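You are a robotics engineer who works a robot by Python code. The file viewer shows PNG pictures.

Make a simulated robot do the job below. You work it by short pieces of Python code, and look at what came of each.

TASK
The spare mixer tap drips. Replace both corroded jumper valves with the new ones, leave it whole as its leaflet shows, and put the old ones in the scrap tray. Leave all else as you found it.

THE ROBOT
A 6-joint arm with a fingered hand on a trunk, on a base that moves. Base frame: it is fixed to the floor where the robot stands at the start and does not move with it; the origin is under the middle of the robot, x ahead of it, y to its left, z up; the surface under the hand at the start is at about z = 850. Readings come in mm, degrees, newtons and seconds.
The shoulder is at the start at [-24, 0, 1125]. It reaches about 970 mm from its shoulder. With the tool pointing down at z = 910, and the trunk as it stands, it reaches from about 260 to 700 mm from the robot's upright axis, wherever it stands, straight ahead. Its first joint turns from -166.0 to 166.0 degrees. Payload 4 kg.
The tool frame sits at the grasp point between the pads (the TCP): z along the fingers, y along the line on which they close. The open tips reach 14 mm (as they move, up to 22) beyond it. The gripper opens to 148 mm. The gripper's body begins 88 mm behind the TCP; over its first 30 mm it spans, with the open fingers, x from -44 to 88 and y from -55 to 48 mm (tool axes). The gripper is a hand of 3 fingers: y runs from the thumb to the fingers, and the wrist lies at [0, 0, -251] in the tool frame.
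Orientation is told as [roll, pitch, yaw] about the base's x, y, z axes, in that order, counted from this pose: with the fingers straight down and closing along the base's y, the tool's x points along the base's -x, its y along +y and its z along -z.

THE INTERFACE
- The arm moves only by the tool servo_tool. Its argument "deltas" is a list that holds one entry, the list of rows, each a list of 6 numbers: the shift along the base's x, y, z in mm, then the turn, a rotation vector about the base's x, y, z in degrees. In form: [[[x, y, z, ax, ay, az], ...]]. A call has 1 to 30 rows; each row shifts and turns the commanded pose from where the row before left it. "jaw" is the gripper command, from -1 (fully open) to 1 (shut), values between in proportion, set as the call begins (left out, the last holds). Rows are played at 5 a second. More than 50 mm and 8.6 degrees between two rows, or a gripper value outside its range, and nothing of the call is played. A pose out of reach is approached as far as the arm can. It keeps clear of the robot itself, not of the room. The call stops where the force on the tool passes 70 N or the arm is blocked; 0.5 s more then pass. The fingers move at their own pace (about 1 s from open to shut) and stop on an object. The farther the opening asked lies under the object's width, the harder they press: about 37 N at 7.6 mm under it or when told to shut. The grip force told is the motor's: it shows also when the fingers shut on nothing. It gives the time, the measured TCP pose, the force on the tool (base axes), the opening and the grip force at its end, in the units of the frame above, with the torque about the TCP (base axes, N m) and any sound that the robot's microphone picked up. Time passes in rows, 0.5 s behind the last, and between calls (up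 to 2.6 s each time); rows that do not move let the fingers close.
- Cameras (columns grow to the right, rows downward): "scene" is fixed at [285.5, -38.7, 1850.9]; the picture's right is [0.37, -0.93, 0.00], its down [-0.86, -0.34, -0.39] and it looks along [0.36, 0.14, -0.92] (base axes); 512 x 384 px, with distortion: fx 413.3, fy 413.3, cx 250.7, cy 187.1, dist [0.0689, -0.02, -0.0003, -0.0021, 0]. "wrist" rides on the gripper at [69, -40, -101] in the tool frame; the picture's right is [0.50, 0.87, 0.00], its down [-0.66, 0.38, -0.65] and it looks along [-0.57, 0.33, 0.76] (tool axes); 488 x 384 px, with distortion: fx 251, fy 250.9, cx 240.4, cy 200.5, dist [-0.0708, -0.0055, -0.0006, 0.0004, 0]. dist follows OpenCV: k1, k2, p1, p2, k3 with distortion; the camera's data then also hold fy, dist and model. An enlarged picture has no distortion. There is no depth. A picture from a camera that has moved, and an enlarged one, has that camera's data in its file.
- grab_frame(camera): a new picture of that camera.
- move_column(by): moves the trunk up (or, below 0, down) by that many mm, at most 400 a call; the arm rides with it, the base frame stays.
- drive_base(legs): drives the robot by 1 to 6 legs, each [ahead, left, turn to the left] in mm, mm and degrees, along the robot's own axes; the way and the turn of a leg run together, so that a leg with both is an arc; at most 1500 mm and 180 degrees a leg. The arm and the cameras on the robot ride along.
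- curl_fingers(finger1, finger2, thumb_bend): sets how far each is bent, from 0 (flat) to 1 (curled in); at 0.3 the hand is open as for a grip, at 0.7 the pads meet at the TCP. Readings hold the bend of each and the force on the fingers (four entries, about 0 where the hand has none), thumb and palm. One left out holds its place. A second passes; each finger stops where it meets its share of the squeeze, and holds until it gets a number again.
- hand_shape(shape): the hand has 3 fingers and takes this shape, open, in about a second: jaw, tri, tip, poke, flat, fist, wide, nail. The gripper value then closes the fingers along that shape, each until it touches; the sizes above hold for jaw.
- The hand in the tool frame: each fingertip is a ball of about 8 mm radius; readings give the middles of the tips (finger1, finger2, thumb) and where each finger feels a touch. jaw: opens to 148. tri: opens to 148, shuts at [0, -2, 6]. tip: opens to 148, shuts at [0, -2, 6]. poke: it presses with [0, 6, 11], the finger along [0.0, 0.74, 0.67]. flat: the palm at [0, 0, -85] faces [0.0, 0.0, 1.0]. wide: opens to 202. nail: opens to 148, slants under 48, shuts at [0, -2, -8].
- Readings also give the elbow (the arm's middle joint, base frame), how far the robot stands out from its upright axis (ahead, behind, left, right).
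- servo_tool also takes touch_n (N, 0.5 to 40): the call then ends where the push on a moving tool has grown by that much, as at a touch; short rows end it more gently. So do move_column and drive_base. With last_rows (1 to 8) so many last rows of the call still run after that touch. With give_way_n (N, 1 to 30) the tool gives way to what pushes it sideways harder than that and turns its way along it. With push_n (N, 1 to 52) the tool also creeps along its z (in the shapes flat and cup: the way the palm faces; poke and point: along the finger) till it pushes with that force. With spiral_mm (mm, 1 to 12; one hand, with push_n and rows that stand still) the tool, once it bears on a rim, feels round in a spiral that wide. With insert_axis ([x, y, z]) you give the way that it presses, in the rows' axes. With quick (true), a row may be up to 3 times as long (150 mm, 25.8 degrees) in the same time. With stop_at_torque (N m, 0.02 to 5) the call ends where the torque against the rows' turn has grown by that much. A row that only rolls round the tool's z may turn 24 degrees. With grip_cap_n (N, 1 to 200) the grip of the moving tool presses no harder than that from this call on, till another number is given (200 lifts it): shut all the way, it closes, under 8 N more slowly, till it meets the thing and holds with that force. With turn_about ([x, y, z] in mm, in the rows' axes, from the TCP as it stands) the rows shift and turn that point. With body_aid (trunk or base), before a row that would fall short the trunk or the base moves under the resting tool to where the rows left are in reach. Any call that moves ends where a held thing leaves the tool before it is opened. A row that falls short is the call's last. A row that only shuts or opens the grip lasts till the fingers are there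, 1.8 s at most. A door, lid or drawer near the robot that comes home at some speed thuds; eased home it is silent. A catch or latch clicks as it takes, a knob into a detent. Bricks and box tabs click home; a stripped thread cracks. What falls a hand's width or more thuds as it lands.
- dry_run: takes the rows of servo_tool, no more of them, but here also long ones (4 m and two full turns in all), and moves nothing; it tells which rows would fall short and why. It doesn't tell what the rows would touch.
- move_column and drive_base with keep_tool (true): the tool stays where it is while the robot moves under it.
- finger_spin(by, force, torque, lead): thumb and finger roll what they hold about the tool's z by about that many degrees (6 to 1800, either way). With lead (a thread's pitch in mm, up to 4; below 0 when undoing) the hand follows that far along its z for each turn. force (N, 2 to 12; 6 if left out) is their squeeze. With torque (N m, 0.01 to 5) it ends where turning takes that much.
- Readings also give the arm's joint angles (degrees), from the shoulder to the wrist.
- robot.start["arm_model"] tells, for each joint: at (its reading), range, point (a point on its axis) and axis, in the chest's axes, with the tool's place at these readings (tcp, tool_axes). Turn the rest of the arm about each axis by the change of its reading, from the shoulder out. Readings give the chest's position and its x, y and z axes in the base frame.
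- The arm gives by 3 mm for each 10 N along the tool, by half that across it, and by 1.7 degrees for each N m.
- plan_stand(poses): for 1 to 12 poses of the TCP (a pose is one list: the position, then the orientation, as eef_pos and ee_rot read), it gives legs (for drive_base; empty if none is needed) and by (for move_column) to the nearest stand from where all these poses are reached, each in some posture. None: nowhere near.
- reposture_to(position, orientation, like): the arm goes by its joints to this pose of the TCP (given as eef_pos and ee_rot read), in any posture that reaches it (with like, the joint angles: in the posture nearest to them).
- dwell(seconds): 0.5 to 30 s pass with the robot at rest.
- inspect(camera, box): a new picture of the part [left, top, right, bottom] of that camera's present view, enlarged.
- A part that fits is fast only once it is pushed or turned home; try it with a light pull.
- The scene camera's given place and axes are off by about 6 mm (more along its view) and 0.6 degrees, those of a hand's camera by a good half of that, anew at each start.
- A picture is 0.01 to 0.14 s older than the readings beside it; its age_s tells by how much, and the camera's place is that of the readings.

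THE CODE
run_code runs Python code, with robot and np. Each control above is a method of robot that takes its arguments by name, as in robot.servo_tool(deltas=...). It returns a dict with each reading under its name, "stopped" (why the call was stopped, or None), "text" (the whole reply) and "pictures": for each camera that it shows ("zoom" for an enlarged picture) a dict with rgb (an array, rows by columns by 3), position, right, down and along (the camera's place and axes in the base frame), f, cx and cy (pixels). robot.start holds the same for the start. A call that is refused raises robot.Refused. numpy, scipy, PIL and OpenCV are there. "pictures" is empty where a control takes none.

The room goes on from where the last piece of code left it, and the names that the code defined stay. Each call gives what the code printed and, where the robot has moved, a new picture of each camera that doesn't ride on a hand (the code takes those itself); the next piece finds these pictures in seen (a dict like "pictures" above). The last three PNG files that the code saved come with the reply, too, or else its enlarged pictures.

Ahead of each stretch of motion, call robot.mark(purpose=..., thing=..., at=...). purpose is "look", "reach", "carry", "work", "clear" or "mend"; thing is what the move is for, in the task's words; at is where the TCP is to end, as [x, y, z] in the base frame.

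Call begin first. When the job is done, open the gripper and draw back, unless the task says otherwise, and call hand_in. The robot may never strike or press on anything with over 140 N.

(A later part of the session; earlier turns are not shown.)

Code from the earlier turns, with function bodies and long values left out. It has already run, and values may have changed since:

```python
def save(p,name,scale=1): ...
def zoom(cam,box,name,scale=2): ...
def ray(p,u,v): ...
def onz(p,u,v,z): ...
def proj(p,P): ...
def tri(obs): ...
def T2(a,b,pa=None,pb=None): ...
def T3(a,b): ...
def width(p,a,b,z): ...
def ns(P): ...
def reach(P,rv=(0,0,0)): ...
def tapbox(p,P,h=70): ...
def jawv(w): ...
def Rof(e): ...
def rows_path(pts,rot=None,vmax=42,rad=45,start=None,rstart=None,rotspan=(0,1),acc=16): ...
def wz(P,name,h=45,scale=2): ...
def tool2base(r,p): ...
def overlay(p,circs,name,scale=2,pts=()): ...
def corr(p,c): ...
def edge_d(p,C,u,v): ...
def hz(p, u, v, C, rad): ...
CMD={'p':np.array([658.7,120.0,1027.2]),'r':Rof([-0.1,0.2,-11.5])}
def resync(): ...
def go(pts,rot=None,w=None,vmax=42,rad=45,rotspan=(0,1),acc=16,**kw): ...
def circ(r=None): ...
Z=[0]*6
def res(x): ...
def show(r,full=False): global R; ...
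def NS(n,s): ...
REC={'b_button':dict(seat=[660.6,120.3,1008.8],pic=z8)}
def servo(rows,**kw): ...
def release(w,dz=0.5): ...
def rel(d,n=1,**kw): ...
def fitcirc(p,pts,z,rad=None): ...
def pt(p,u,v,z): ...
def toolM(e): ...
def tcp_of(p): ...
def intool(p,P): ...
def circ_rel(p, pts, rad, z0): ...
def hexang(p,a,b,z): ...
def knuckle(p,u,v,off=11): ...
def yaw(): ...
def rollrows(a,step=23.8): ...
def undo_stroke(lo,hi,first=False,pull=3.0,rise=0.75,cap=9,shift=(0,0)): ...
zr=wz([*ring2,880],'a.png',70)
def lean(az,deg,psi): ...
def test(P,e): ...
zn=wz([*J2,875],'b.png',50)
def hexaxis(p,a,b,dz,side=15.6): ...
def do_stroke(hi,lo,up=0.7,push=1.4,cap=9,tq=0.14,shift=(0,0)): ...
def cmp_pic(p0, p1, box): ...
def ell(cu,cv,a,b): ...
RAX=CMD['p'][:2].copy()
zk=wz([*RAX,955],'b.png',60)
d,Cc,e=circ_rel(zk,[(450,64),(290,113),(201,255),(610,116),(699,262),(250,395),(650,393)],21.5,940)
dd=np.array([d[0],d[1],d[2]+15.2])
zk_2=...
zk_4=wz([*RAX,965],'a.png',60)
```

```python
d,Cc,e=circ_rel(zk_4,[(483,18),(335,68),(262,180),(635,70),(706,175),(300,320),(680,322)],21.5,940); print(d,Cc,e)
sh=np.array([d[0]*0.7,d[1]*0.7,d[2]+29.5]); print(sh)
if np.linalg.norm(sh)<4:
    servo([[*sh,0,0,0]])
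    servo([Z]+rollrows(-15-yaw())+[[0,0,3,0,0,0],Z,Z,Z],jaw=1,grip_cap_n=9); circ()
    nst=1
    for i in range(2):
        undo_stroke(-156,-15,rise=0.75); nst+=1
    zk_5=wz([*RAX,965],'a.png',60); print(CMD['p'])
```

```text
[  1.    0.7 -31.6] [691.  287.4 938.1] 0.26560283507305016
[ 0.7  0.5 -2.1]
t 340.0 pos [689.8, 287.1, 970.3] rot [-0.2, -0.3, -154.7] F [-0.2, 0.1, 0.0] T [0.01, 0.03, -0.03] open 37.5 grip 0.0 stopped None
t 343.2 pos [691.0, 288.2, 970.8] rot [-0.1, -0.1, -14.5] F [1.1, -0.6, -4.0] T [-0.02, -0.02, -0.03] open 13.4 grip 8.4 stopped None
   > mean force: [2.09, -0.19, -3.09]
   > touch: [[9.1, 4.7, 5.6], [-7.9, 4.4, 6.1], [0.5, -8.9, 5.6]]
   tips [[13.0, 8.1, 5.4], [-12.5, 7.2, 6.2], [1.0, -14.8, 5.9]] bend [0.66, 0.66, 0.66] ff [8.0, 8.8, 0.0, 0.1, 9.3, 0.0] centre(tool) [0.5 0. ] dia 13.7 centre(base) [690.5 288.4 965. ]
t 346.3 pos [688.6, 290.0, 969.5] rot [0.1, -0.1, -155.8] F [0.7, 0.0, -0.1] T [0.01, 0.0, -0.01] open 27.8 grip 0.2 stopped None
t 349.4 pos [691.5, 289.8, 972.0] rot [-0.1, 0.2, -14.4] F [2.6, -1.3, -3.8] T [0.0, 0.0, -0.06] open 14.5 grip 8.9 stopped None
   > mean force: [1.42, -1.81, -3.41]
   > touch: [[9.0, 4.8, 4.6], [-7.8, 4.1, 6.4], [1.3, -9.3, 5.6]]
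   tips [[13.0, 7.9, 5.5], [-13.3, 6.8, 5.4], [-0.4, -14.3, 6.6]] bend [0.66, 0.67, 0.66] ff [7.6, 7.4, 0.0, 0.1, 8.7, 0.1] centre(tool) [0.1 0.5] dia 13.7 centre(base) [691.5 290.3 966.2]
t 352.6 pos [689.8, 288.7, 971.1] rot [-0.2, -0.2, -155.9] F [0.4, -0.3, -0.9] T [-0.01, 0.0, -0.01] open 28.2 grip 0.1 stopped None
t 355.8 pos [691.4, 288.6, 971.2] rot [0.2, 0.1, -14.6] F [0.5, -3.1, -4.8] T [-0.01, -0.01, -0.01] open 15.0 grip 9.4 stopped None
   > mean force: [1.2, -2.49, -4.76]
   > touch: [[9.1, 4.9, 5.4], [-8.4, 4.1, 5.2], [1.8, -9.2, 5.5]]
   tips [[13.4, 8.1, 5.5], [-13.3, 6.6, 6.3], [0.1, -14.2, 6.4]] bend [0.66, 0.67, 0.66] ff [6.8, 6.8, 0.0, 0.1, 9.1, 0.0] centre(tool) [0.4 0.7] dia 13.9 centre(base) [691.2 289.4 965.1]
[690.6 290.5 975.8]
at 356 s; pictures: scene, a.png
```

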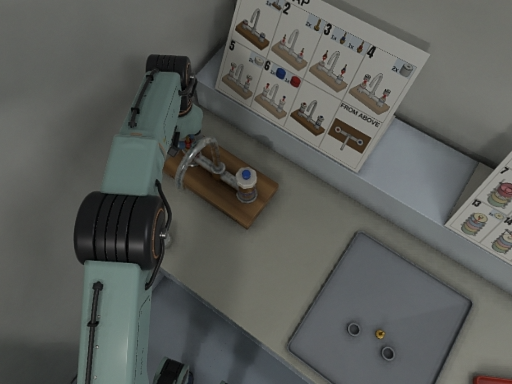

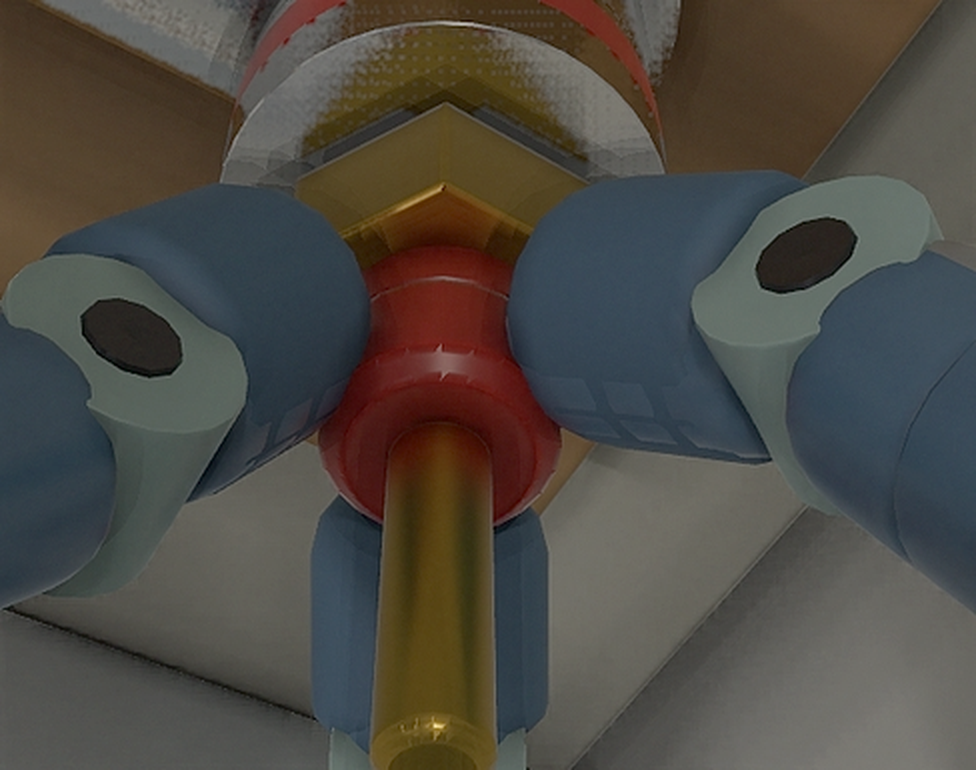

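```python
def plain_undo(lo,hi,dz,shift=(0,0)):
    servo([Z,[*shift,dz,0,0,0]]+rollrows(lo-yaw()),jaw=jawv(28))
    return servo([Z,[0,0,0.7,0,0,0]]+rollrows(hi-yaw()),jaw=1,grip_cap_n=9)
def plain_undo(lo,hi,dz=None,shift=(0,0)):
    servo([Z]+([[*shift,dz,0,0,0]] if dz is not None else [])+rollrows(lo-yaw()),jaw=jawv(28))
    return servo([Z,[0,0,0.72,0,0,0]]+rollrows(hi-yaw()),jaw=1,grip_cap_n=9)
for i in range(6):
    r=plain_undo(-156,-15,dz=-2.3 if i==0 else None,shift=(0.3,-0.5)); nst+=1
    if r['stopped'] or np.hypot(*r['ft_force'][:2])>6: break
print(nst,CMD['p']); circ()
zk_6=wz([*RAX,965],'a.png',60)
```

```text
t 358.8 pos [689.3, 287.8, 972.5] rot [-0.2, -0.1, -155.8] F [0.1, 0.3, 0.3] T [-0.01, -0.02, 0.0] open 27.6 grip 0.0 stopped None
t 361.4 pos [689.9, 288.1, 972.0] rot [0.0, -0.1, -14.5] F [1.9, -2.9, 0.4] T [-0.02, -0.04, 0.01] open 13.2 grip 8.5 stopped None
   > touch: [[8.0, 6.1, 4.6], [-7.9, 4.7, 7.4], [0.9, -9.3, 6.0]]
t 363.9 pos [689.6, 288.4, 972.4] rot [0.0, -0.1, -155.9] F [0.7, 0.0, 0.2] T [0.0, -0.01, 0.01] open 28.1 grip 0.0 stopped None
t 366.9 pos [690.5, 290.7, 972.8] rot [0.0, 0.1, -14.7] F [2.1, 0.2, -1.5] T [0.03, -0.04, -0.03] open 15.1 grip 8.9 stopped None
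   > touch: [[7.7, 4.2, 6.2], [-7.7, 4.1, 6.2], [-0.6, -10.5, 6.0]]
t 370.1 pos [690.7, 291.0, 972.9] rot [0.0, -0.2, -155.7] F [-0.7, -1.0, -0.9] T [0.01, -0.02, 0.0] open 28.3 grip 0.0 stopped None
t 372.6 pos [690.2, 290.4, 973.2] rot [0.2, 0.2, -14.4] F [-0.2, 0.1, 0.1] T [0.01, -0.01, -0.05] open 15.6 grip 6.0 stopped None
   > touch: [[8.3, 6.0, 4.7], [-9.1, 5.0, 5.6], [-0.6, -8.6, 6.0]]
t 375.1 pos [691.3, 288.5, 973.9] rot [0.1, -0.1, -156.1] F [-0.5, 1.2, -0.1] T [0.0, 0.01, 0.04] open 26.6 grip 0.0 stopped None
t 378.0 pos [691.4, 288.9, 973.8] rot [0.4, 0.1, -14.5] F [-0.1, 0.7, 0.7] T [0.02, 0.0, -0.05] open 14.6 grip 8.3 stopped None
   > touch: [[8.0, 4.9, 6.4], [-8.1, 5.1, 5.5], [0.6, -9.5, 6.1]]
t 380.4 pos [690.7, 289.5, 974.6] rot [0.2, -0.3, -155.7] F [0.2, -0.3, -0.1] T [0.0, -0.02, -0.02] open 27.3 grip 0.2 stopped None
t 383.3 pos [690.5, 289.1, 974.7] rot [0.1, -0.1, -14.7] F [0.0, -0.1, 0.3] T [0.01, 0.01, -0.06] open 14.7 grip 9.2 stopped None
   > touch: [[7.9, 4.7, 6.0], [-8.2, 4.8, 6.2], [-0.5, -9.6, 5.9]]
t 385.8 pos [691.0, 289.1, 975.3] rot [0.1, 0.0, -155.8] F [0.0, 0.6, 0.2] T [0.02, 0.01, 0.01] open 27.5 grip 0.0 stopped None
t 388.5 pos [691.2, 288.9, 975.4] rot [0.1, 0.0, -14.4] F [0.4, 0.2, 0.4] T [0.04, 0.03, -0.05] open 14.8 grip 9.2 stopped None
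   > touch: [[8.5, 4.4, 6.9], [-8.0, 4.8, 6.8], [0.2, -9.3, 4.9]]
9 [690.9 290.  977.8]
   tips [[13.4, 8.1, 6.1], [-12.6, 7.4, 5.8], [0.0, -14.8, 4.6]] bend [0.66, 0.66, 0.66] ff [8.4, 7.5, 0.0, 0.1, 7.2, 0.0] centre(tool) [0.6 0.2] dia 14.1 centre(base) [690.7 289.3 969.9]
at 388 s; pictures: scene, a.png
```

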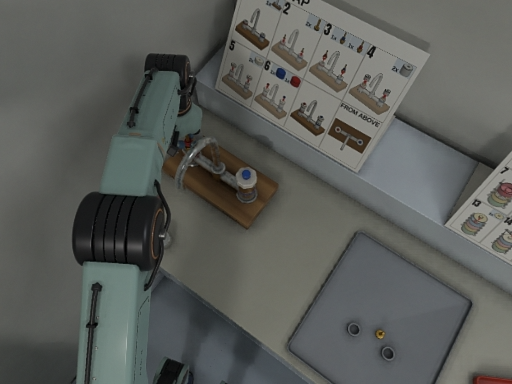

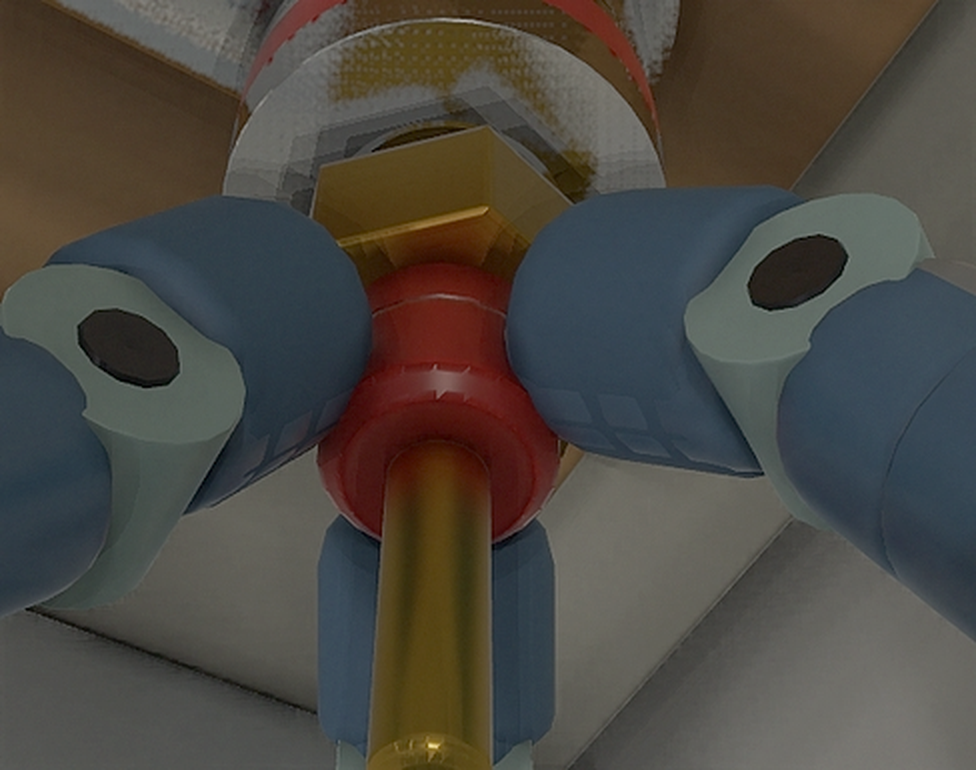

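```python
for i in range(3):
    servo([Z]+([[0,0,-2.3,0,0,0]] if i else [])+rollrows(-156-yaw()),jaw=jawv(28))
    servo([Z,[0,0,0.7,0,0,0]]+rollrows(-15-yaw())+[[0,0,3,0,0,0],Z,Z,Z],jaw=1,grip_cap_n=9); nst+=1
    if R['mean force'][2]>-1.9: break
print(nst,CMD['p']); circ()
zk_7=wz([*RAX,965],'a.png',60)
```

```text
t 391.0 pos [691.0, 289.9, 975.9] rot [0.0, 0.1, -155.8] F [-0.4, 0.5, 0.5] T [0.02, 0.01, -0.03] open 27.9 grip 0.1 stopped None
t 394.1 pos [690.4, 289.2, 976.4] rot [0.2, 0.0, -14.8] F [-0.4, 0.7, -4.8] T [-0.03, 0.0, -0.01] open 15.3 grip 8.6 stopped None
   > mean force: [-0.76, 0.58, -4.15]
   > touch: [[9.3, 4.0, 6.1], [-8.1, 4.4, 5.8], [0.9, -10.5, 6.7]]
t 397.3 pos [689.9, 289.5, 977.1] rot [0.1, -0.1, -155.8] F [-0.8, -0.4, -0.6] T [-0.02, -0.02, -0.01] open 28.4 grip 0.0 stopped None
t 401.0 pos [690.3, 289.5, 981.7] rot [0.1, 0.2, -14.8] F [0.0, 0.0, -0.1] T [0.01, -0.03, 0.02] open 15.3 grip 6.0 stopped None
   > mean force: [0.08, 0.42, -0.74]
   > touch: [[7.3, 4.6, 5.4], [-8.6, 5.5, 5.6], [-1.1, -9.6, 5.4]]
11 [690.9 290.  982.9]
   tips [[13.5, 6.7, 5.2], [-12.7, 9.1, 5.9], [0.5, -15.3, 5.4]] bend [0.67, 0.66, 0.66] ff [4.7, 5.9, 0.0, 0.1, 5.9, 0.0] centre(tool) [-0.3  0. ] dia 14.7 centre(base) [690.6 289.5 976.2]
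at 401 s; pictures: scene, a.png
```

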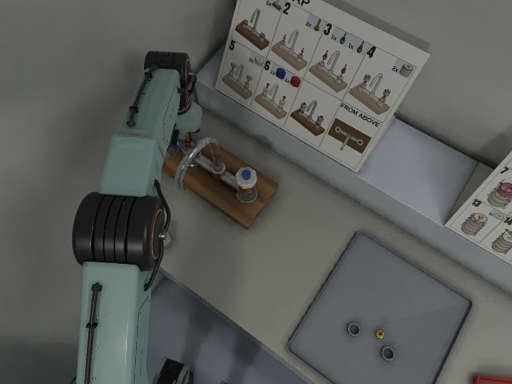

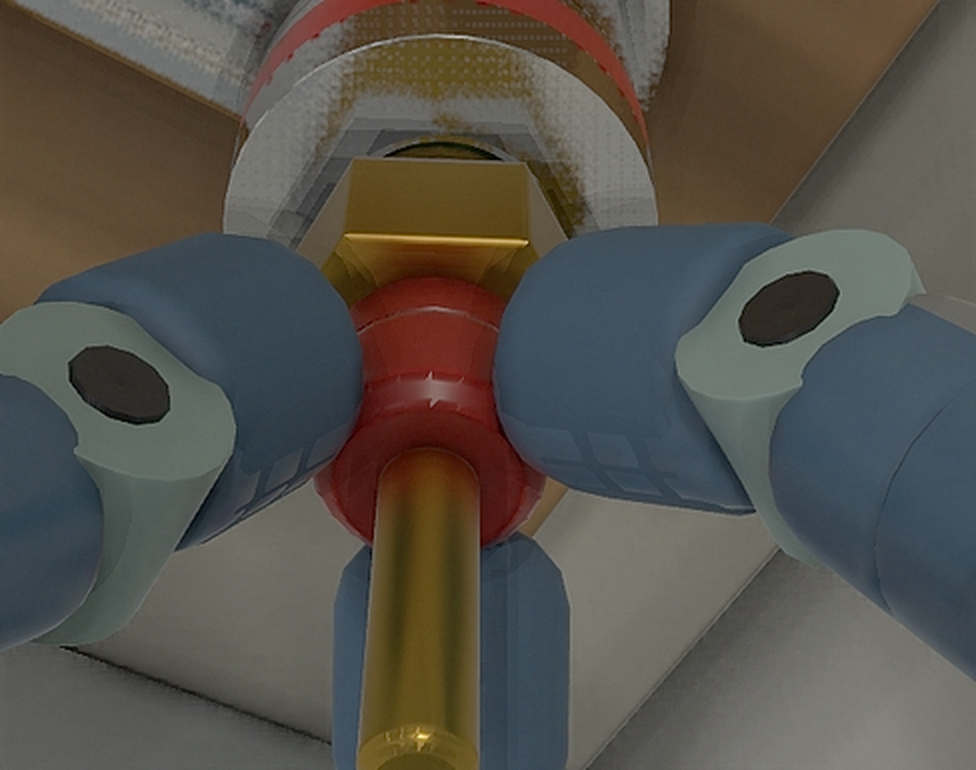

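```python
RAX=CMD['p'][:2].copy(); print(ns(np.r_[RAX,0]))
robot.mark(purpose='carry',thing='hot headwork',at=[439.5,-229,897])
go([[*RAX,1018]],vmax=14,acc=6)
zl3=wz([*RAX,960],'a.png',70)
RG=np.array([439.5,-229.0])
go([[*NS(560,461),1022],[*NS(375,462),1022],[*NS(375,280),1010],[*RG,965],[*RG,909]],rot=[0,0,-11],rad=55)
zr4=wz([*RG,880],'b.png',50)
```

```text
[595.2 455.3   0. ]
t 402.4 pos [690.8, 289.5, 1015.6] rot [0.1, 0.2, -14.8] F [1.6, -0.7, -0.4] T [-0.01, 0.0, -0.01] open 15.2 grip 9.4 stopped None
   > touch: [[6.6, 4.0, 6.6], [-9.6, 4.4, 5.9], [-1.2, -10.3, 6.4]]
t 407.3 pos [437.5, -230.1, 908.6] rot [0.2, 0.0, -10.7] F [-0.4, 0.1, -0.4] T [0.02, -0.01, -0.02] open 15.9 grip 9.0 stopped None
   > touch: [[6.7, 4.5, 4.6], [-8.8, 4.0, 5.8], [-0.2, -9.9, 5.3]]
at 407 s; pictures: scene, a.png, b.png
```

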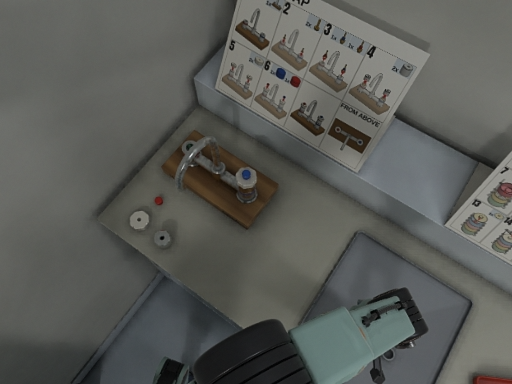

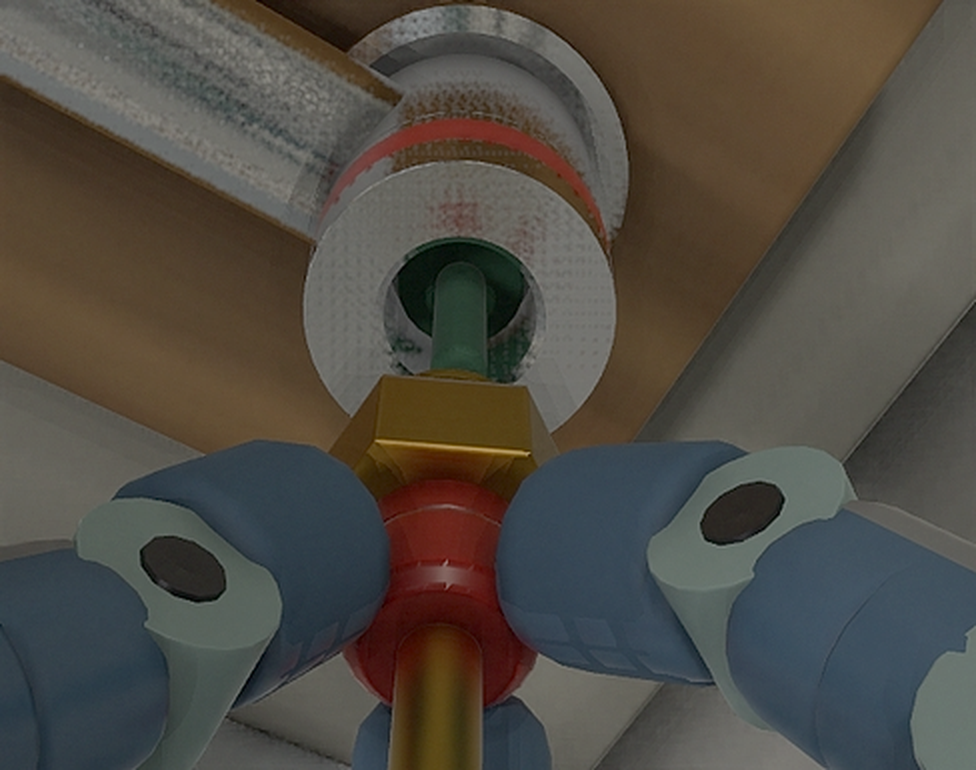

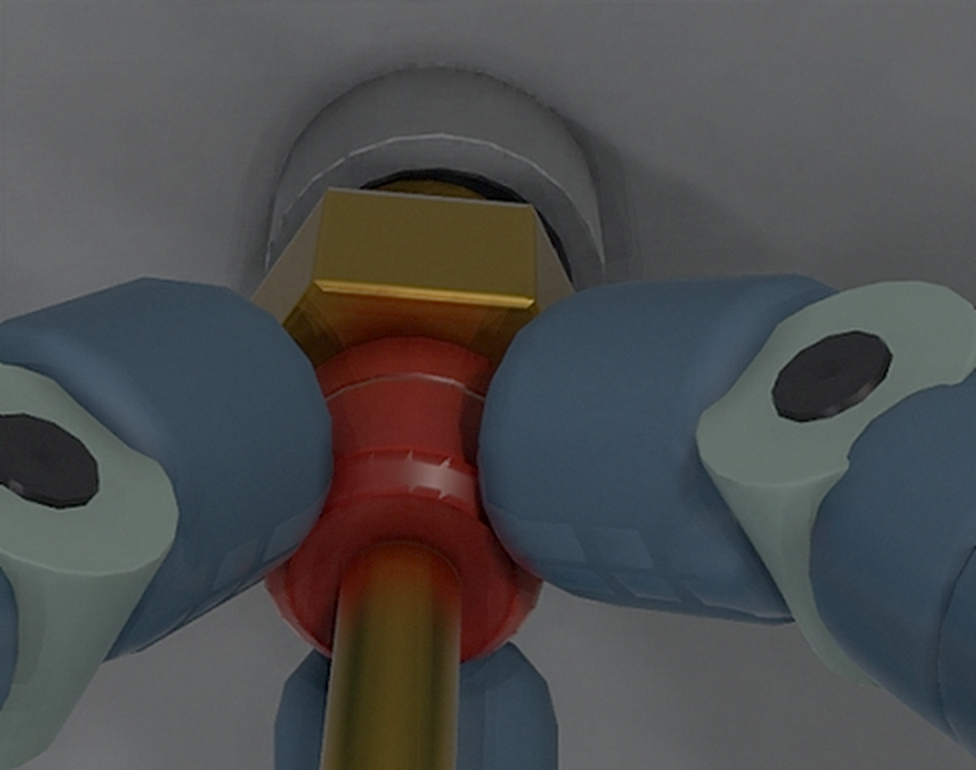

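```python
t,M=tcp_of(zr4)
dd,Cc,e=circ_rel(zr4,[(436,134),(325,175),(270,265),(545,172),(603,255)],14.3,864); print('ring',dd,e)
for dz in (30,31,32): print(dz,hexaxis(zr4,(327,188),(533,205),dz))
print('ring at 43/44',fitcirc(zr4,[(436,134),(325,175),(270,265),(545,172),(603,255)],t[2]-44,14.3)[0]-t[:2])
print('red seat',circ_rel(zl3,[(304,310),(460,160),(617,312),(345,205),(577,207),(340,405),(585,408)],21.5,940))
```

```text
ring [  1.2   1.4 -42.5] 0.14402575883755553
30 (array([-0. , -0.7]), np.float64(15.42))
31 (array([ 0.5, -0.5]), np.float64(15.54))
32 (array([ 1. , -0.4]), np.float64(15.65))
ring at 43/44 [1.9 1.6]
red seat (array([ -1.3,   0.2, -73.5]), array([690.2, 289. , 940.2]), np.float64(0.3168687386779112))
at 407 s; pictures: none, as the robot has not moved
```

```python
z0=CMD['p'][2]
servo([[0.9,1.6,0,0,0,0]]+[[0,0,-2.5,0,0,0]]*6,touch_n=2.5); circ(); print('sank',z0-CMD['p'][2])
zr5=wz([*RG,880],'a.png',60)
```

```text
t 408.9 pos [437.6, -227.5, 900.2] rot [0.1, -0.1, -10.7] F [-1.0, -0.8, 1.0] T [-0.02, 0.03, -0.02] open 15.9 grip 9.1 stopped stopped in row 6: the force on the tool changed by as much as was asked; the commanded pose now lies on the row's line, as far along as the tool got
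   > touch: [[8.2, 4.0, 6.0], [-8.3, 4.2, 5.3], [-0.7, -9.7, 5.1]]
   > stopped in row 6: the force on the tool changed by as much as was asked; the commanded pose now lies on the row's line, as far along as the tool got
   tips [[12.8, 7.1, 6.5], [-13.0, 6.4, 5.8], [-0.3, -14.6, 5.4]] bend [0.67, 0.67, 0.65] ff [5.3, 9.2, 0.0, 0.0, 9.7, 0.1] centre(tool) [ 0.1 -0. ] dia 13.2 centre(base) [ 437.5 -227.5  894.3]
sank 8.75
at 409 s; pictures: scene, a.png
```

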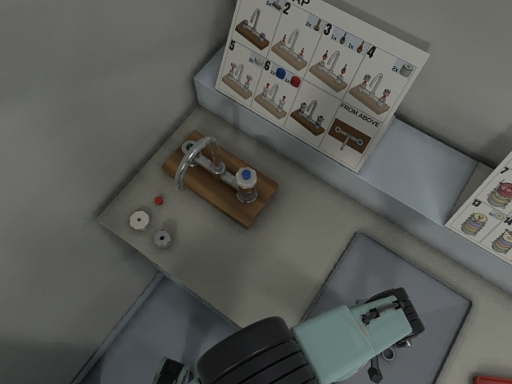

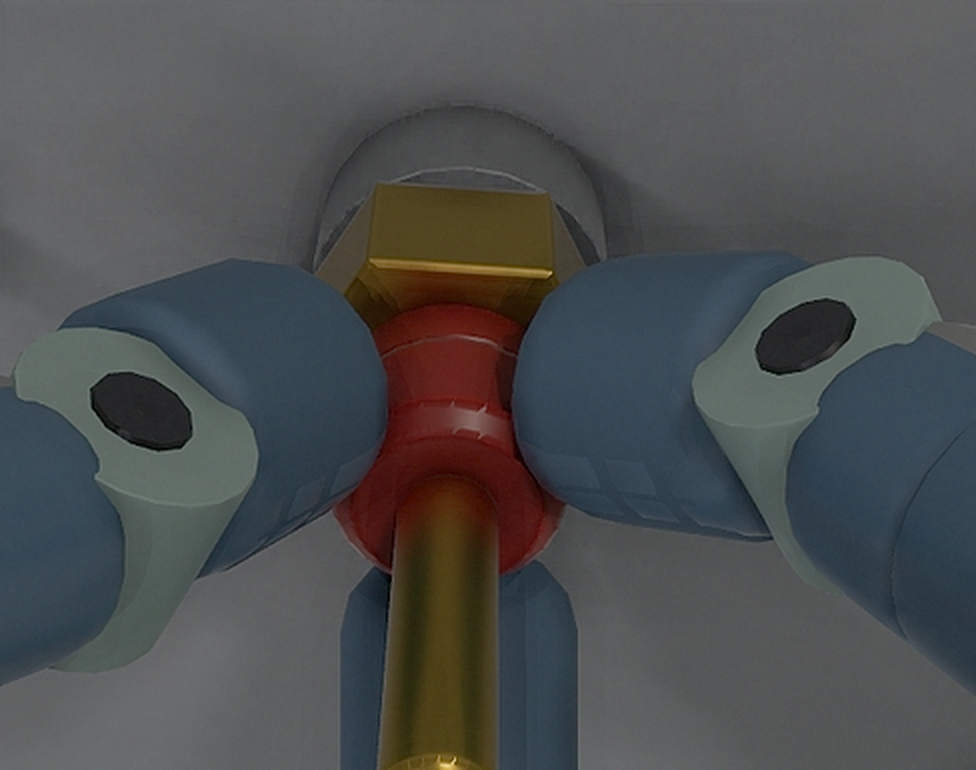

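```python
REC['r_head']=dict(park=CMD['p'].copy())
robot.mark(purpose='clear',thing='hot headwork',at=[*CMD['p'][:2],960])
release(32,0)
REC['r_head']['parkpic']=wz([*CMD['p'][:2],890],'a.png',60)
RAX=np.array([690.0,290.1]); PJ=-90
robot.mark(purpose='reach',thing='old hot jumper valve',at=[*RAX,957])
go([[*CMD['p'][:2],1000],[*NS(378,280),1005],[*NS(378,460),1005],[*RAX,1005],[*RAX,975]],rot=[0,0,PJ],rad=50,vmax=48,rotspan=(0.06,0.5)); circ()
zj2=wz([*RAX,950],'b.png',60)
```

```text
t 409.9 pos [439.7, -227.5, 900.5] rot [0.1, -0.1, -10.7] F [0.0, -0.2, 0.8] T [0.01, -0.05, -0.04] open 33.1 grip 0.1 stopped None
   > mean force: [-0.38, -0.04, 0.4]
t 415.4 pos [690.3, 289.0, 974.7] rot [-0.1, 0.0, -89.5] F [-0.2, -0.3, 0.2] T [0.01, 0.0, 0.02] open 33.4 grip 0.1 stopped None
   tips [[20.7, 11.6, 5.9], [-20.9, 12.2, 6.2], [-0.3, -24.1, 6.5]] bend [0.62, 0.62, 0.61] ff [0.0, 0.0, 0.0, 0.0, 0.0, 0.0] centre(tool) [-0.3 -0.1] dia 32.0 centre(base) [690.2 288.7 968.5]
at 415 s; pictures: scene, a.png, b.png
```

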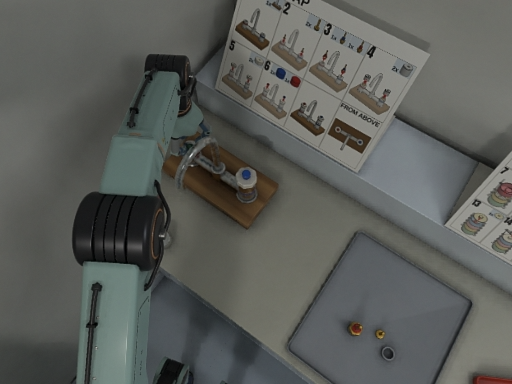

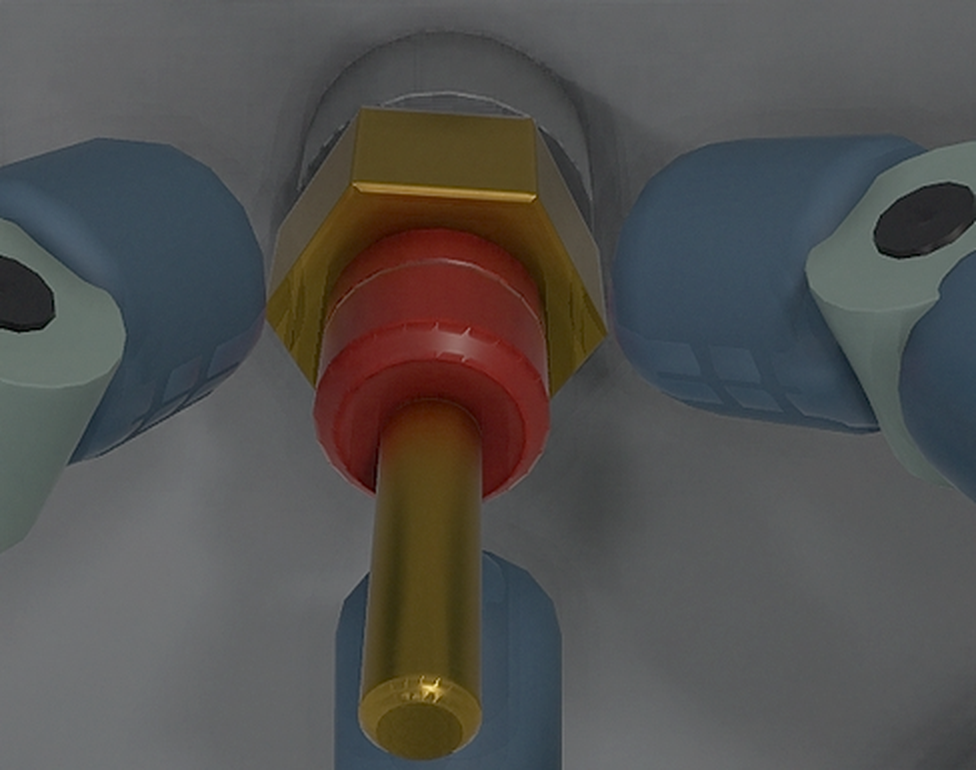

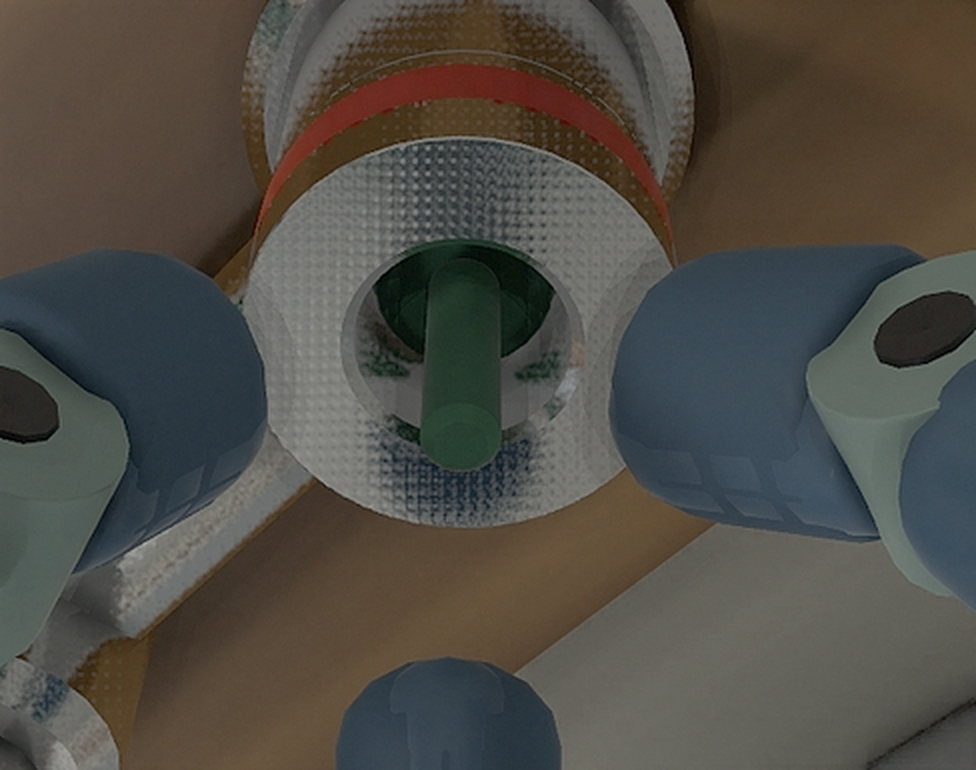

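```python
d,Cc,e=circ_rel(zj2,[(462,137),(310,190),(246,280),(615,192),(675,270),(465,528),(325,486),(605,486)],21.5,940); print(d,Cc,e)
if np.hypot(*d[:2])<3.5:
    go([CMD['p']+[d[0]*.5,d[1]*.5,-6],CMD['p']+[d[0],d[1],d[2]+15.5]],vmax=10,rad=4)
    servo([Z,Z,Z],jaw=1,grip_cap_n=6); circ(); RAX=CMD['p'][:2].copy(); ZJ=CMD['p'][2]; print(CMD['p'])
    robot.mark(purpose='carry',thing='old hot jumper valve to the scrap tray',at=[420,-540,890])
    go([[*RAX,1000]],vmax=14,acc=6); circ()
    zl4=wz([*RAX,950],'a.png',60)
```

```text
[  0.7   1.3 -32.2] [690.9 289.4 941.1] 0.14476442392624733
t 416.2 pos [690.8, 288.6, 957.6] rot [-0.1, -0.1, -89.5] F [-0.4, 1.1, -0.1] T [0.01, 0.0, 0.0] open 33.4 grip 0.1 stopped None
t 418.3 pos [690.8, 288.7, 957.8] rot [0.0, 0.0, -89.5] F [0.5, 0.8, 0.6] T [0.01, -0.02, 0.03] open 4.0 grip 6.3 stopped None
   > mean force: [-0.2, 0.01, 0.31]
   > touch: [[2.7, 2.2, 6.2], [-3.2, 0.1, 6.3], [0.2, -3.9, 4.7]]
   tips [[7.7, 3.9, 5.4], [-8.1, 4.6, 6.5], [0.7, -9.3, 5.2]] bend [0.69, 0.7, 0.68] ff [5.3, 5.5, 0.1, 0.0, 4.6, 0.0] centre(tool) [-0.4 -0.3] dia 2.2 centre(base) [690.5 288.3 952.1]
[690.7 291.4 958.3]
t 420.0 pos [689.1, 289.6, 1000.9] rot [-0.1, 0.0, -89.5] F [-0.2, -0.2, -0.5] T [-0.01, -0.01, -0.02] open 4.1 grip 5.6 stopped None
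   > touch: [[3.3, 1.9, 5.6], [-3.2, 1.1, 5.2], [0.5, -3.7, 5.1]]
   tips [[7.7, 3.9, 5.4], [-8.1, 4.6, 6.5], [0.7, -9.3, 5.2]] bend [0.69, 0.7, 0.68] ff [5.6, 5.6, 0.1, 0.1, 4.7, 0.1] centre(tool) [-0.4 -0.3] dia 2.2 centre(base) [688.8 289.2 995.2]
at 420 s; pictures: scene, a.png
```

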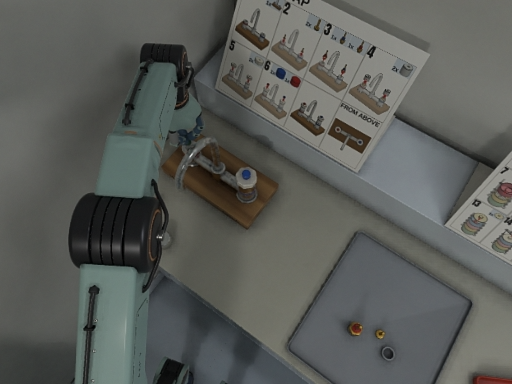

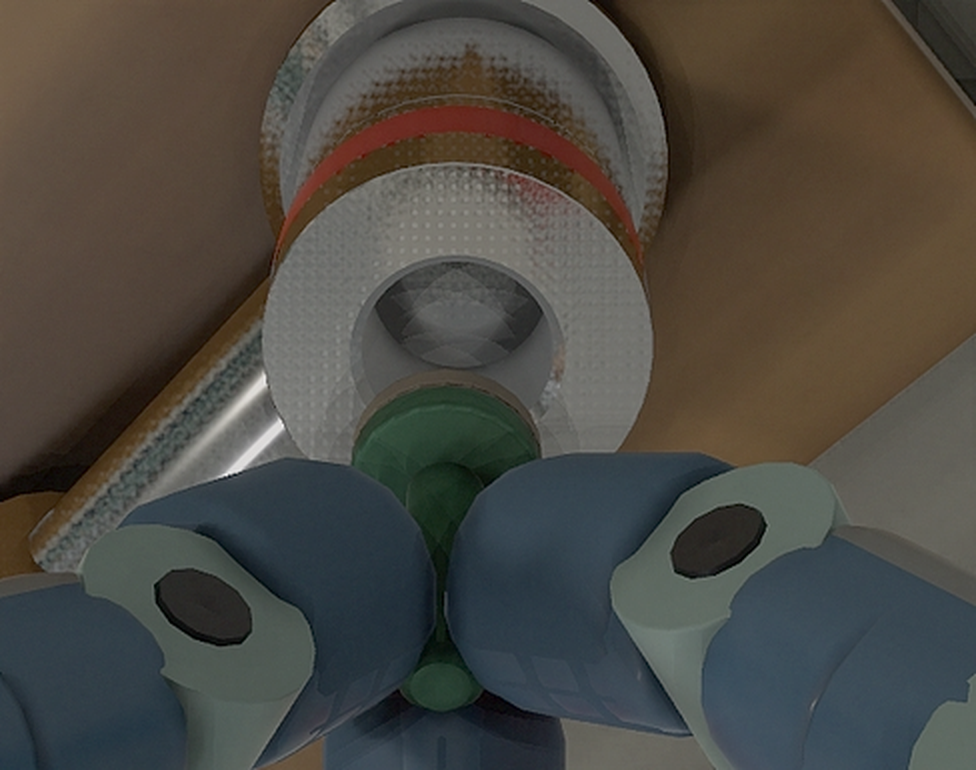

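```python
pt2=[422,-536]; PJ=-107
pts=[[*NS(378,460),1005],[*NS(378,280),1005],[450,-240,1010],[*pt2,965],[*pt2,897]]
rows=rows_path(pts,[0,0,PJ],48,55,start=CMD['p'],rstart=CMD['r'].as_euler('xyz',degrees=True),rotspan=(0.4,0.9)); print(len(rows))
ok=test([*pt2,885],[0,0,PJ]); ok2=test([*pt2,950],[0,0,PJ]); print(ok,ok2)
if ok.startswith('every') and ok2.startswith('every'):
    go(pts,rot=[0,0,PJ],vmax=48,rad=55,rotspan=(0.4,0.9)); print(R['joint angles'])
    servo([[0,0,-3,0,0,0]]*5,touch_n=1.5); circ()
    za=wz([*pt2,870],'a.png',110)
```

```text
27
every row is in reach would fall short: row 1 (row 1: the arm is stretched; short by 5.0 mm and 0.0 degrees; no clear posture reache
at 420 s; pictures: scene
```

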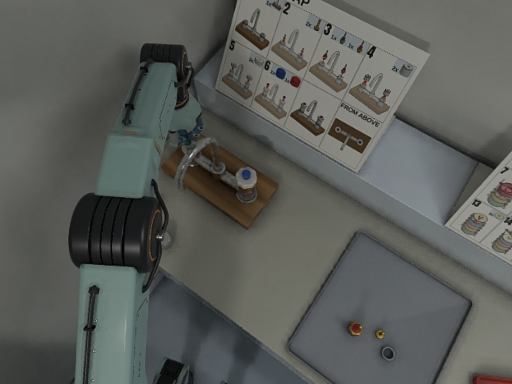

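```python
pt2=[418,-528]
pts=[[*NS(378,460),1005],[*NS(378,280),1005],[450,-240,1010],[*pt2,955],[*pt2,897]]
rows=rows_path(pts,[0,0,PJ],48,55,start=CMD['p'],rstart=CMD['r'].as_euler('xyz',degrees=True),rotspan=(0.4,0.9))
ok=robot.dry_run(deltas=[rows])['text']; print(len(rows),ok[:100])
if ok.startswith('every'):
    robot.mark(purpose='carry',thing='old hot jumper valve to the scrap tray',at=[*pt2,890])
    servo(rows); print(R['joint angles'])
    servo([[0,0,-3,0,0,0]]*5,touch_n=1.5); circ()
    za=wz([*pt2,870],'a.png',110)
```

```text
27 every row is in reach
fingertips at the last pose, as now bent (base frame): [[423.0, -523.0, 892.0]
t 425.8 pos [417.4, -529.1, 897.0] rot [0.0, -0.1, -106.6] F [0.3, 0.0, 0.6] T [0.0, -0.01, 0.02] open 4.9 grip 5.8 stopped None
   > touch: [[3.5, 0.6, 5.7], [-2.7, 0.8, 6.1], [-0.6, -3.9, 4.9]]
[60.6, 69.2, 0.0, 31.6, 6.8, 75.5, -45.7]
t 427.1 pos [418.3, -528.5, 891.1] rot [0.0, -0.1, -106.6] F [-0.7, -0.1, -0.5] T [-0.02, -0.01, 0.01] open 5.0 grip 5.7 stopped stopped in row 4: the force on the tool changed by as much as was asked; the commanded pose now lies on the row's line, as far along as the tool got
   > touch: [[4.8, 2.1, 6.3], [-2.5, 0.4, 5.1], [0.0, -3.7, 5.0]]
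   > stopped in row 4: the force on the tool changed by as much as was asked; the commanded pose now lies on the row's line, as far along as the tool got
   tips [[9.2, 3.6, 5.9], [-6.6, 4.2, 5.6], [0.7, -9.3, 5.2]] bend [0.69, 0.7, 0.68] ff [4.9, 5.1, 0.0, 0.0, 4.5, 0.0] centre(tool) [ 1.1 -0.3] dia 1.9 centre(base) [ 418.3 -527.3  885.5]
at 427 s; pictures: scene, a.png
```

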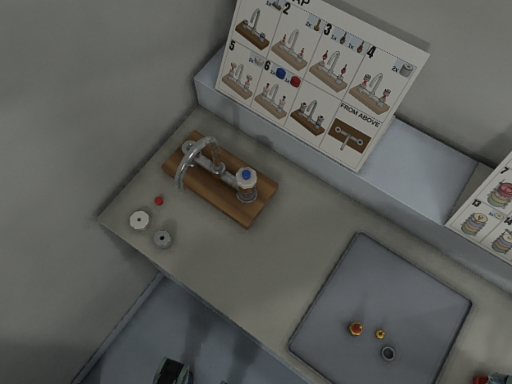

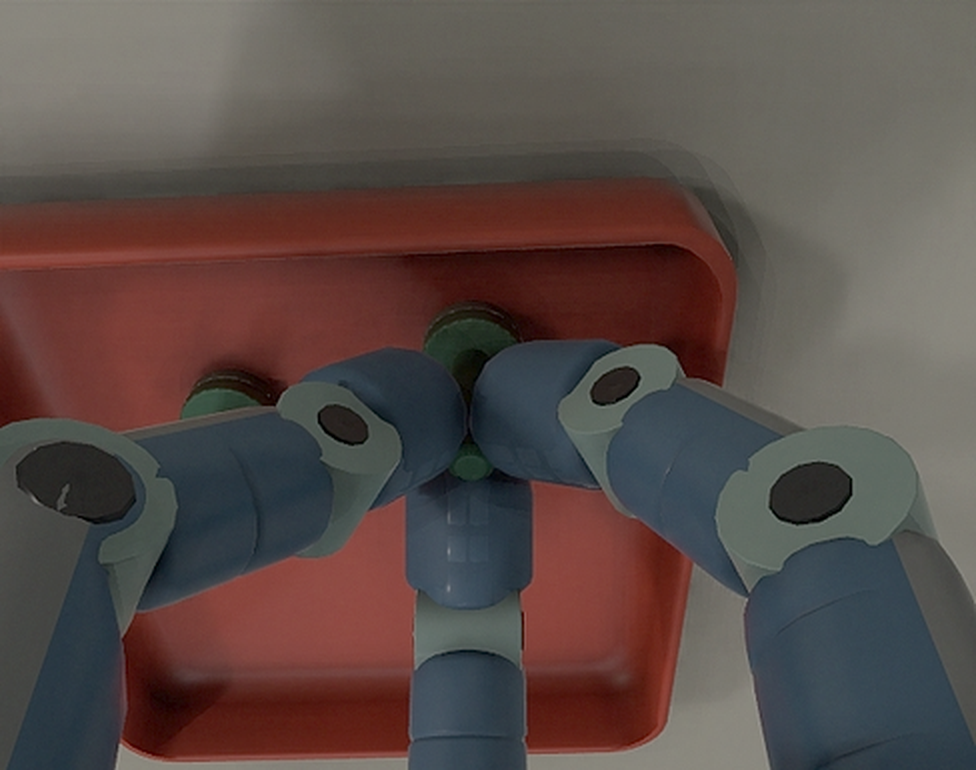

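```python
robot.mark(purpose='clear',thing='old hot jumper valve',at=[*pt2,925])
release(26,0)
za=wz([*pt2,870],'a.png',110)
t,M=tcp_of(zr); J1=(pt(zr,52,280,t[2]-(935-863))-t)[:2]+[439.8,-232.3]+[0.8,0.8]; print(J1)
robot.mark(purpose='reach',thing='second new jumper valve',at=[*J1,891])
go([[*pt2,940],[*J1,945],[*J1,912]],rot=[0,0,PJ],rad=28); circ()
zn3=wz([*J1,875],'b.png',50)
```

```text
t 428.4 pos [418.4, -528.6, 890.8] rot [0.0, -0.1, -106.6] F [-1.1, -1.7, 0.5] T [-0.01, -0.01, 0.03] open 27.0 grip 0.0 stopped None
   > mean force: [0.16, 0.29, 0.33]
[ 450.9 -285.8]
t 430.7 pos [450.2, -286.4, 911.1] rot [0.0, -0.1, -106.7] F [-0.6, 1.6, 0.1] T [0.03, -0.01, -0.02] open 26.4 grip 0.1 stopped None
   tips [[18.1, 10.6, 6.6], [-18.1, 10.2, 4.6], [0.4, -20.4, 6.4]] bend [0.63, 0.63, 0.63] ff [0.0, 0.0, 0.1, 0.1, 0.1, 0.1] centre(tool) [0.1 0.3] dia 25.4 centre(base) [ 450.5 -286.4  905.2]
at 431 s; pictures: scene, a.png, b.png
```

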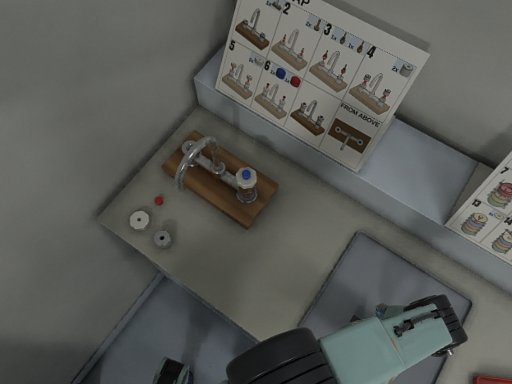

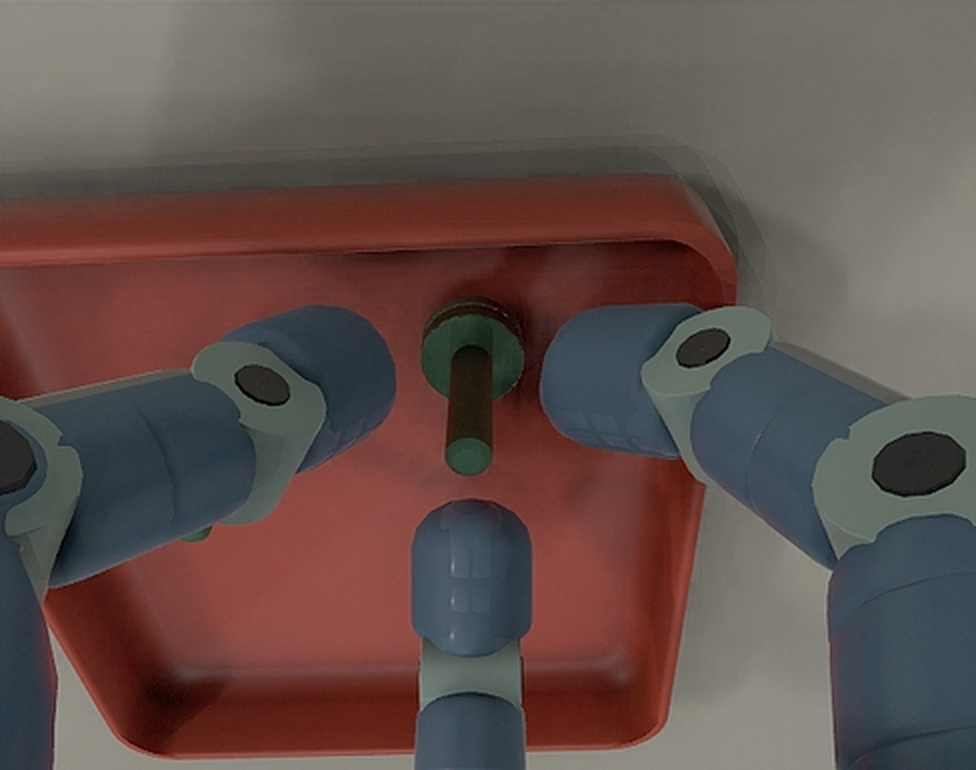

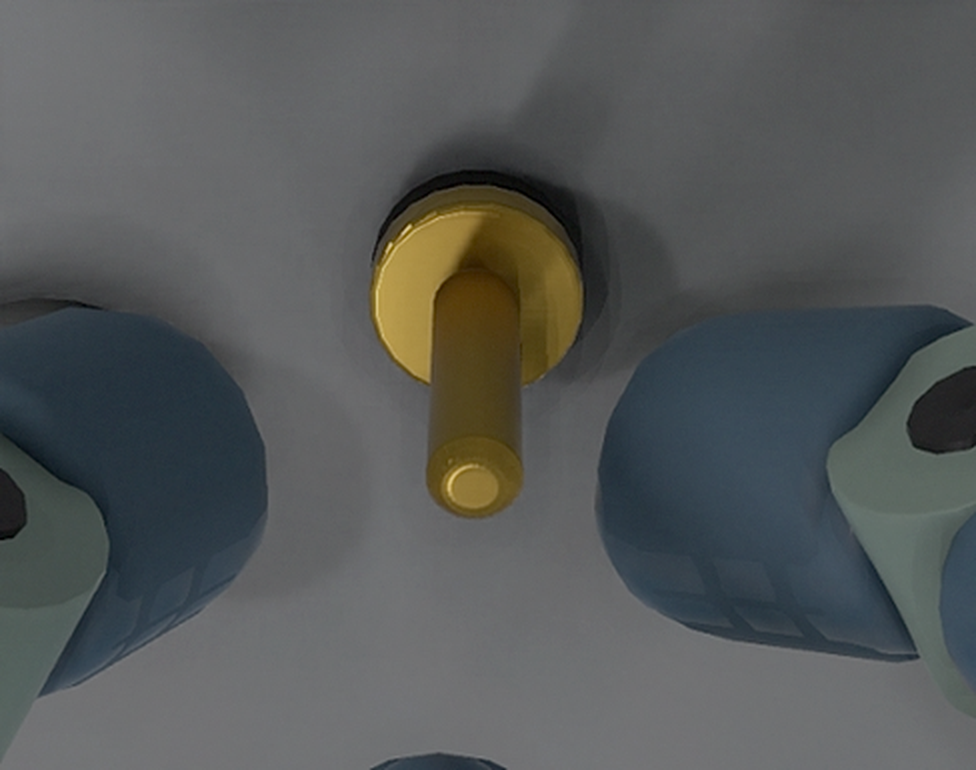

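```python
d,Cc,e=circ_rel(zn3,[(370,298),(477,203),(584,300),(400,232),(554,233),(402,366),(553,366)],9.17,862); print(d,e)
print('ref',circ_rel(zn,[(341,285),(447,189),(555,287),(372,218),(525,220),(372,355),(525,355)],9.17,862)[0])
t,M=tcp_of(zn3); d=np.r_[fitcirc(zn3,[(370,298),(477,203),(584,300),(400,232),(554,233),(402,366),(553,366)],t[2]-48.3)[0][:2]-t[:2],0]; print(d)
if np.hypot(*d[:2])<5:
    go([CMD['p']+d+[0,0,-9],CMD['p']+d+[0,0,-20.6]],vmax=12,rad=4)
    servo([Z,Z,Z],jaw=1,grip_cap_n=6); circ()
    zn4=wz([*J1,885],'a.png',50)
```

```text
[  2.4   2.  -49.3] 0.09437312527930253
ref [ -2.3  -2.1 -48.9]
[2.3 2.5 0. ]
t 431.5 pos [452.2, -283.0, 890.5] rot [0.0, -0.1, -106.7] F [-0.6, -0.4, 0.1] T [0.01, 0.02, -0.01] open 26.4 grip 0.1 stopped None
t 433.3 pos [452.1, -283.2, 890.9] rot [0.0, -0.1, -106.7] F [-0.3, -0.7, -0.3] T [0.0, -0.03, 0.05] open 1.3 grip 6.1 stopped None
   > mean force: [-0.12, -0.08, -0.02]
   > touch: [[2.6, 3.0, 5.7], [-4.0, 2.0, 5.3], [-0.6, -1.9, 5.8]]
   tips [[7.3, 5.4, 6.2], [-9.4, 4.5, 6.5], [0.0, -6.8, 6.0]] bend [0.69, 0.69, 0.7] ff [5.8, 5.8, 0.1, 0.0, 5.4, 0.1] centre(tool) [-0.9  2. ] dia 1.7 centre(base) [ 453.8 -284.6  884.7]
at 433 s; pictures: scene, a.png
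```

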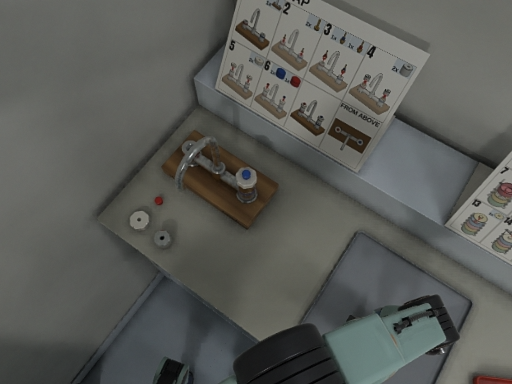

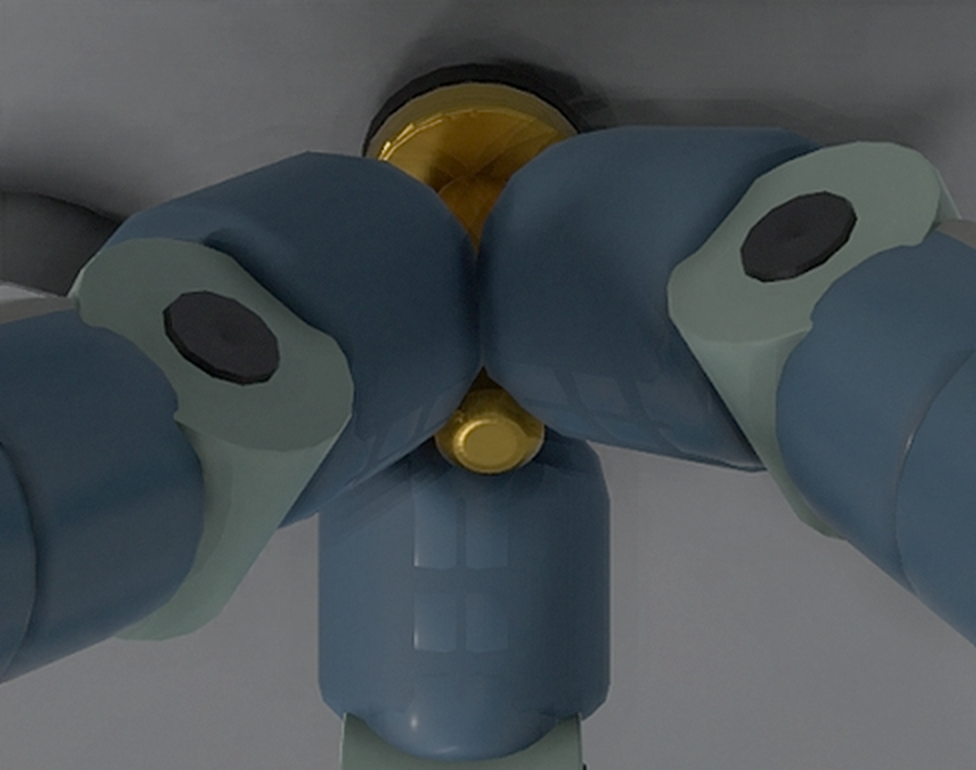

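```python
RAX=np.array([690.4,290.8])
robot.mark(purpose='carry',thing='new jumper valve to the hot seat',at=[*RAX,957])
go([[*CMD['p'][:2],1012],[*NS(378,280),1012],[*NS(378,460),1012],[*RAX,1014],[*RAX,987]],rot=[0,0,-95],rad=42,vmax=48,rotspan=(0.1,0.5)); circ()
zi4=wz([*RAX,950],'a.png',55)
```

```text
t 438.4 pos [689.4, 287.7, 985.4] rot [-0.2, -0.1, -95.0] F [-0.2, 0.5, 1.0] T [-0.01, 0.01, 0.0] open 1.7 grip 6.0 stopped None
   > touch: [[2.2, 4.4, 6.2], [-3.7, 3.8, 5.3], [0.2, -1.2, 6.2]]
   tips [[7.3, 5.4, 6.2], [-9.4, 4.5, 6.5], [0.2, -6.4, 5.7]] bend [0.69, 0.69, 0.7] ff [6.4, 6.2, 0.0, 0.0, 4.4, 0.1] centre(tool) [-0.9  2.3] dia 1.5 centre(base) [691.6 286.6 979.3]
at 438 s; pictures: scene, a.png
```

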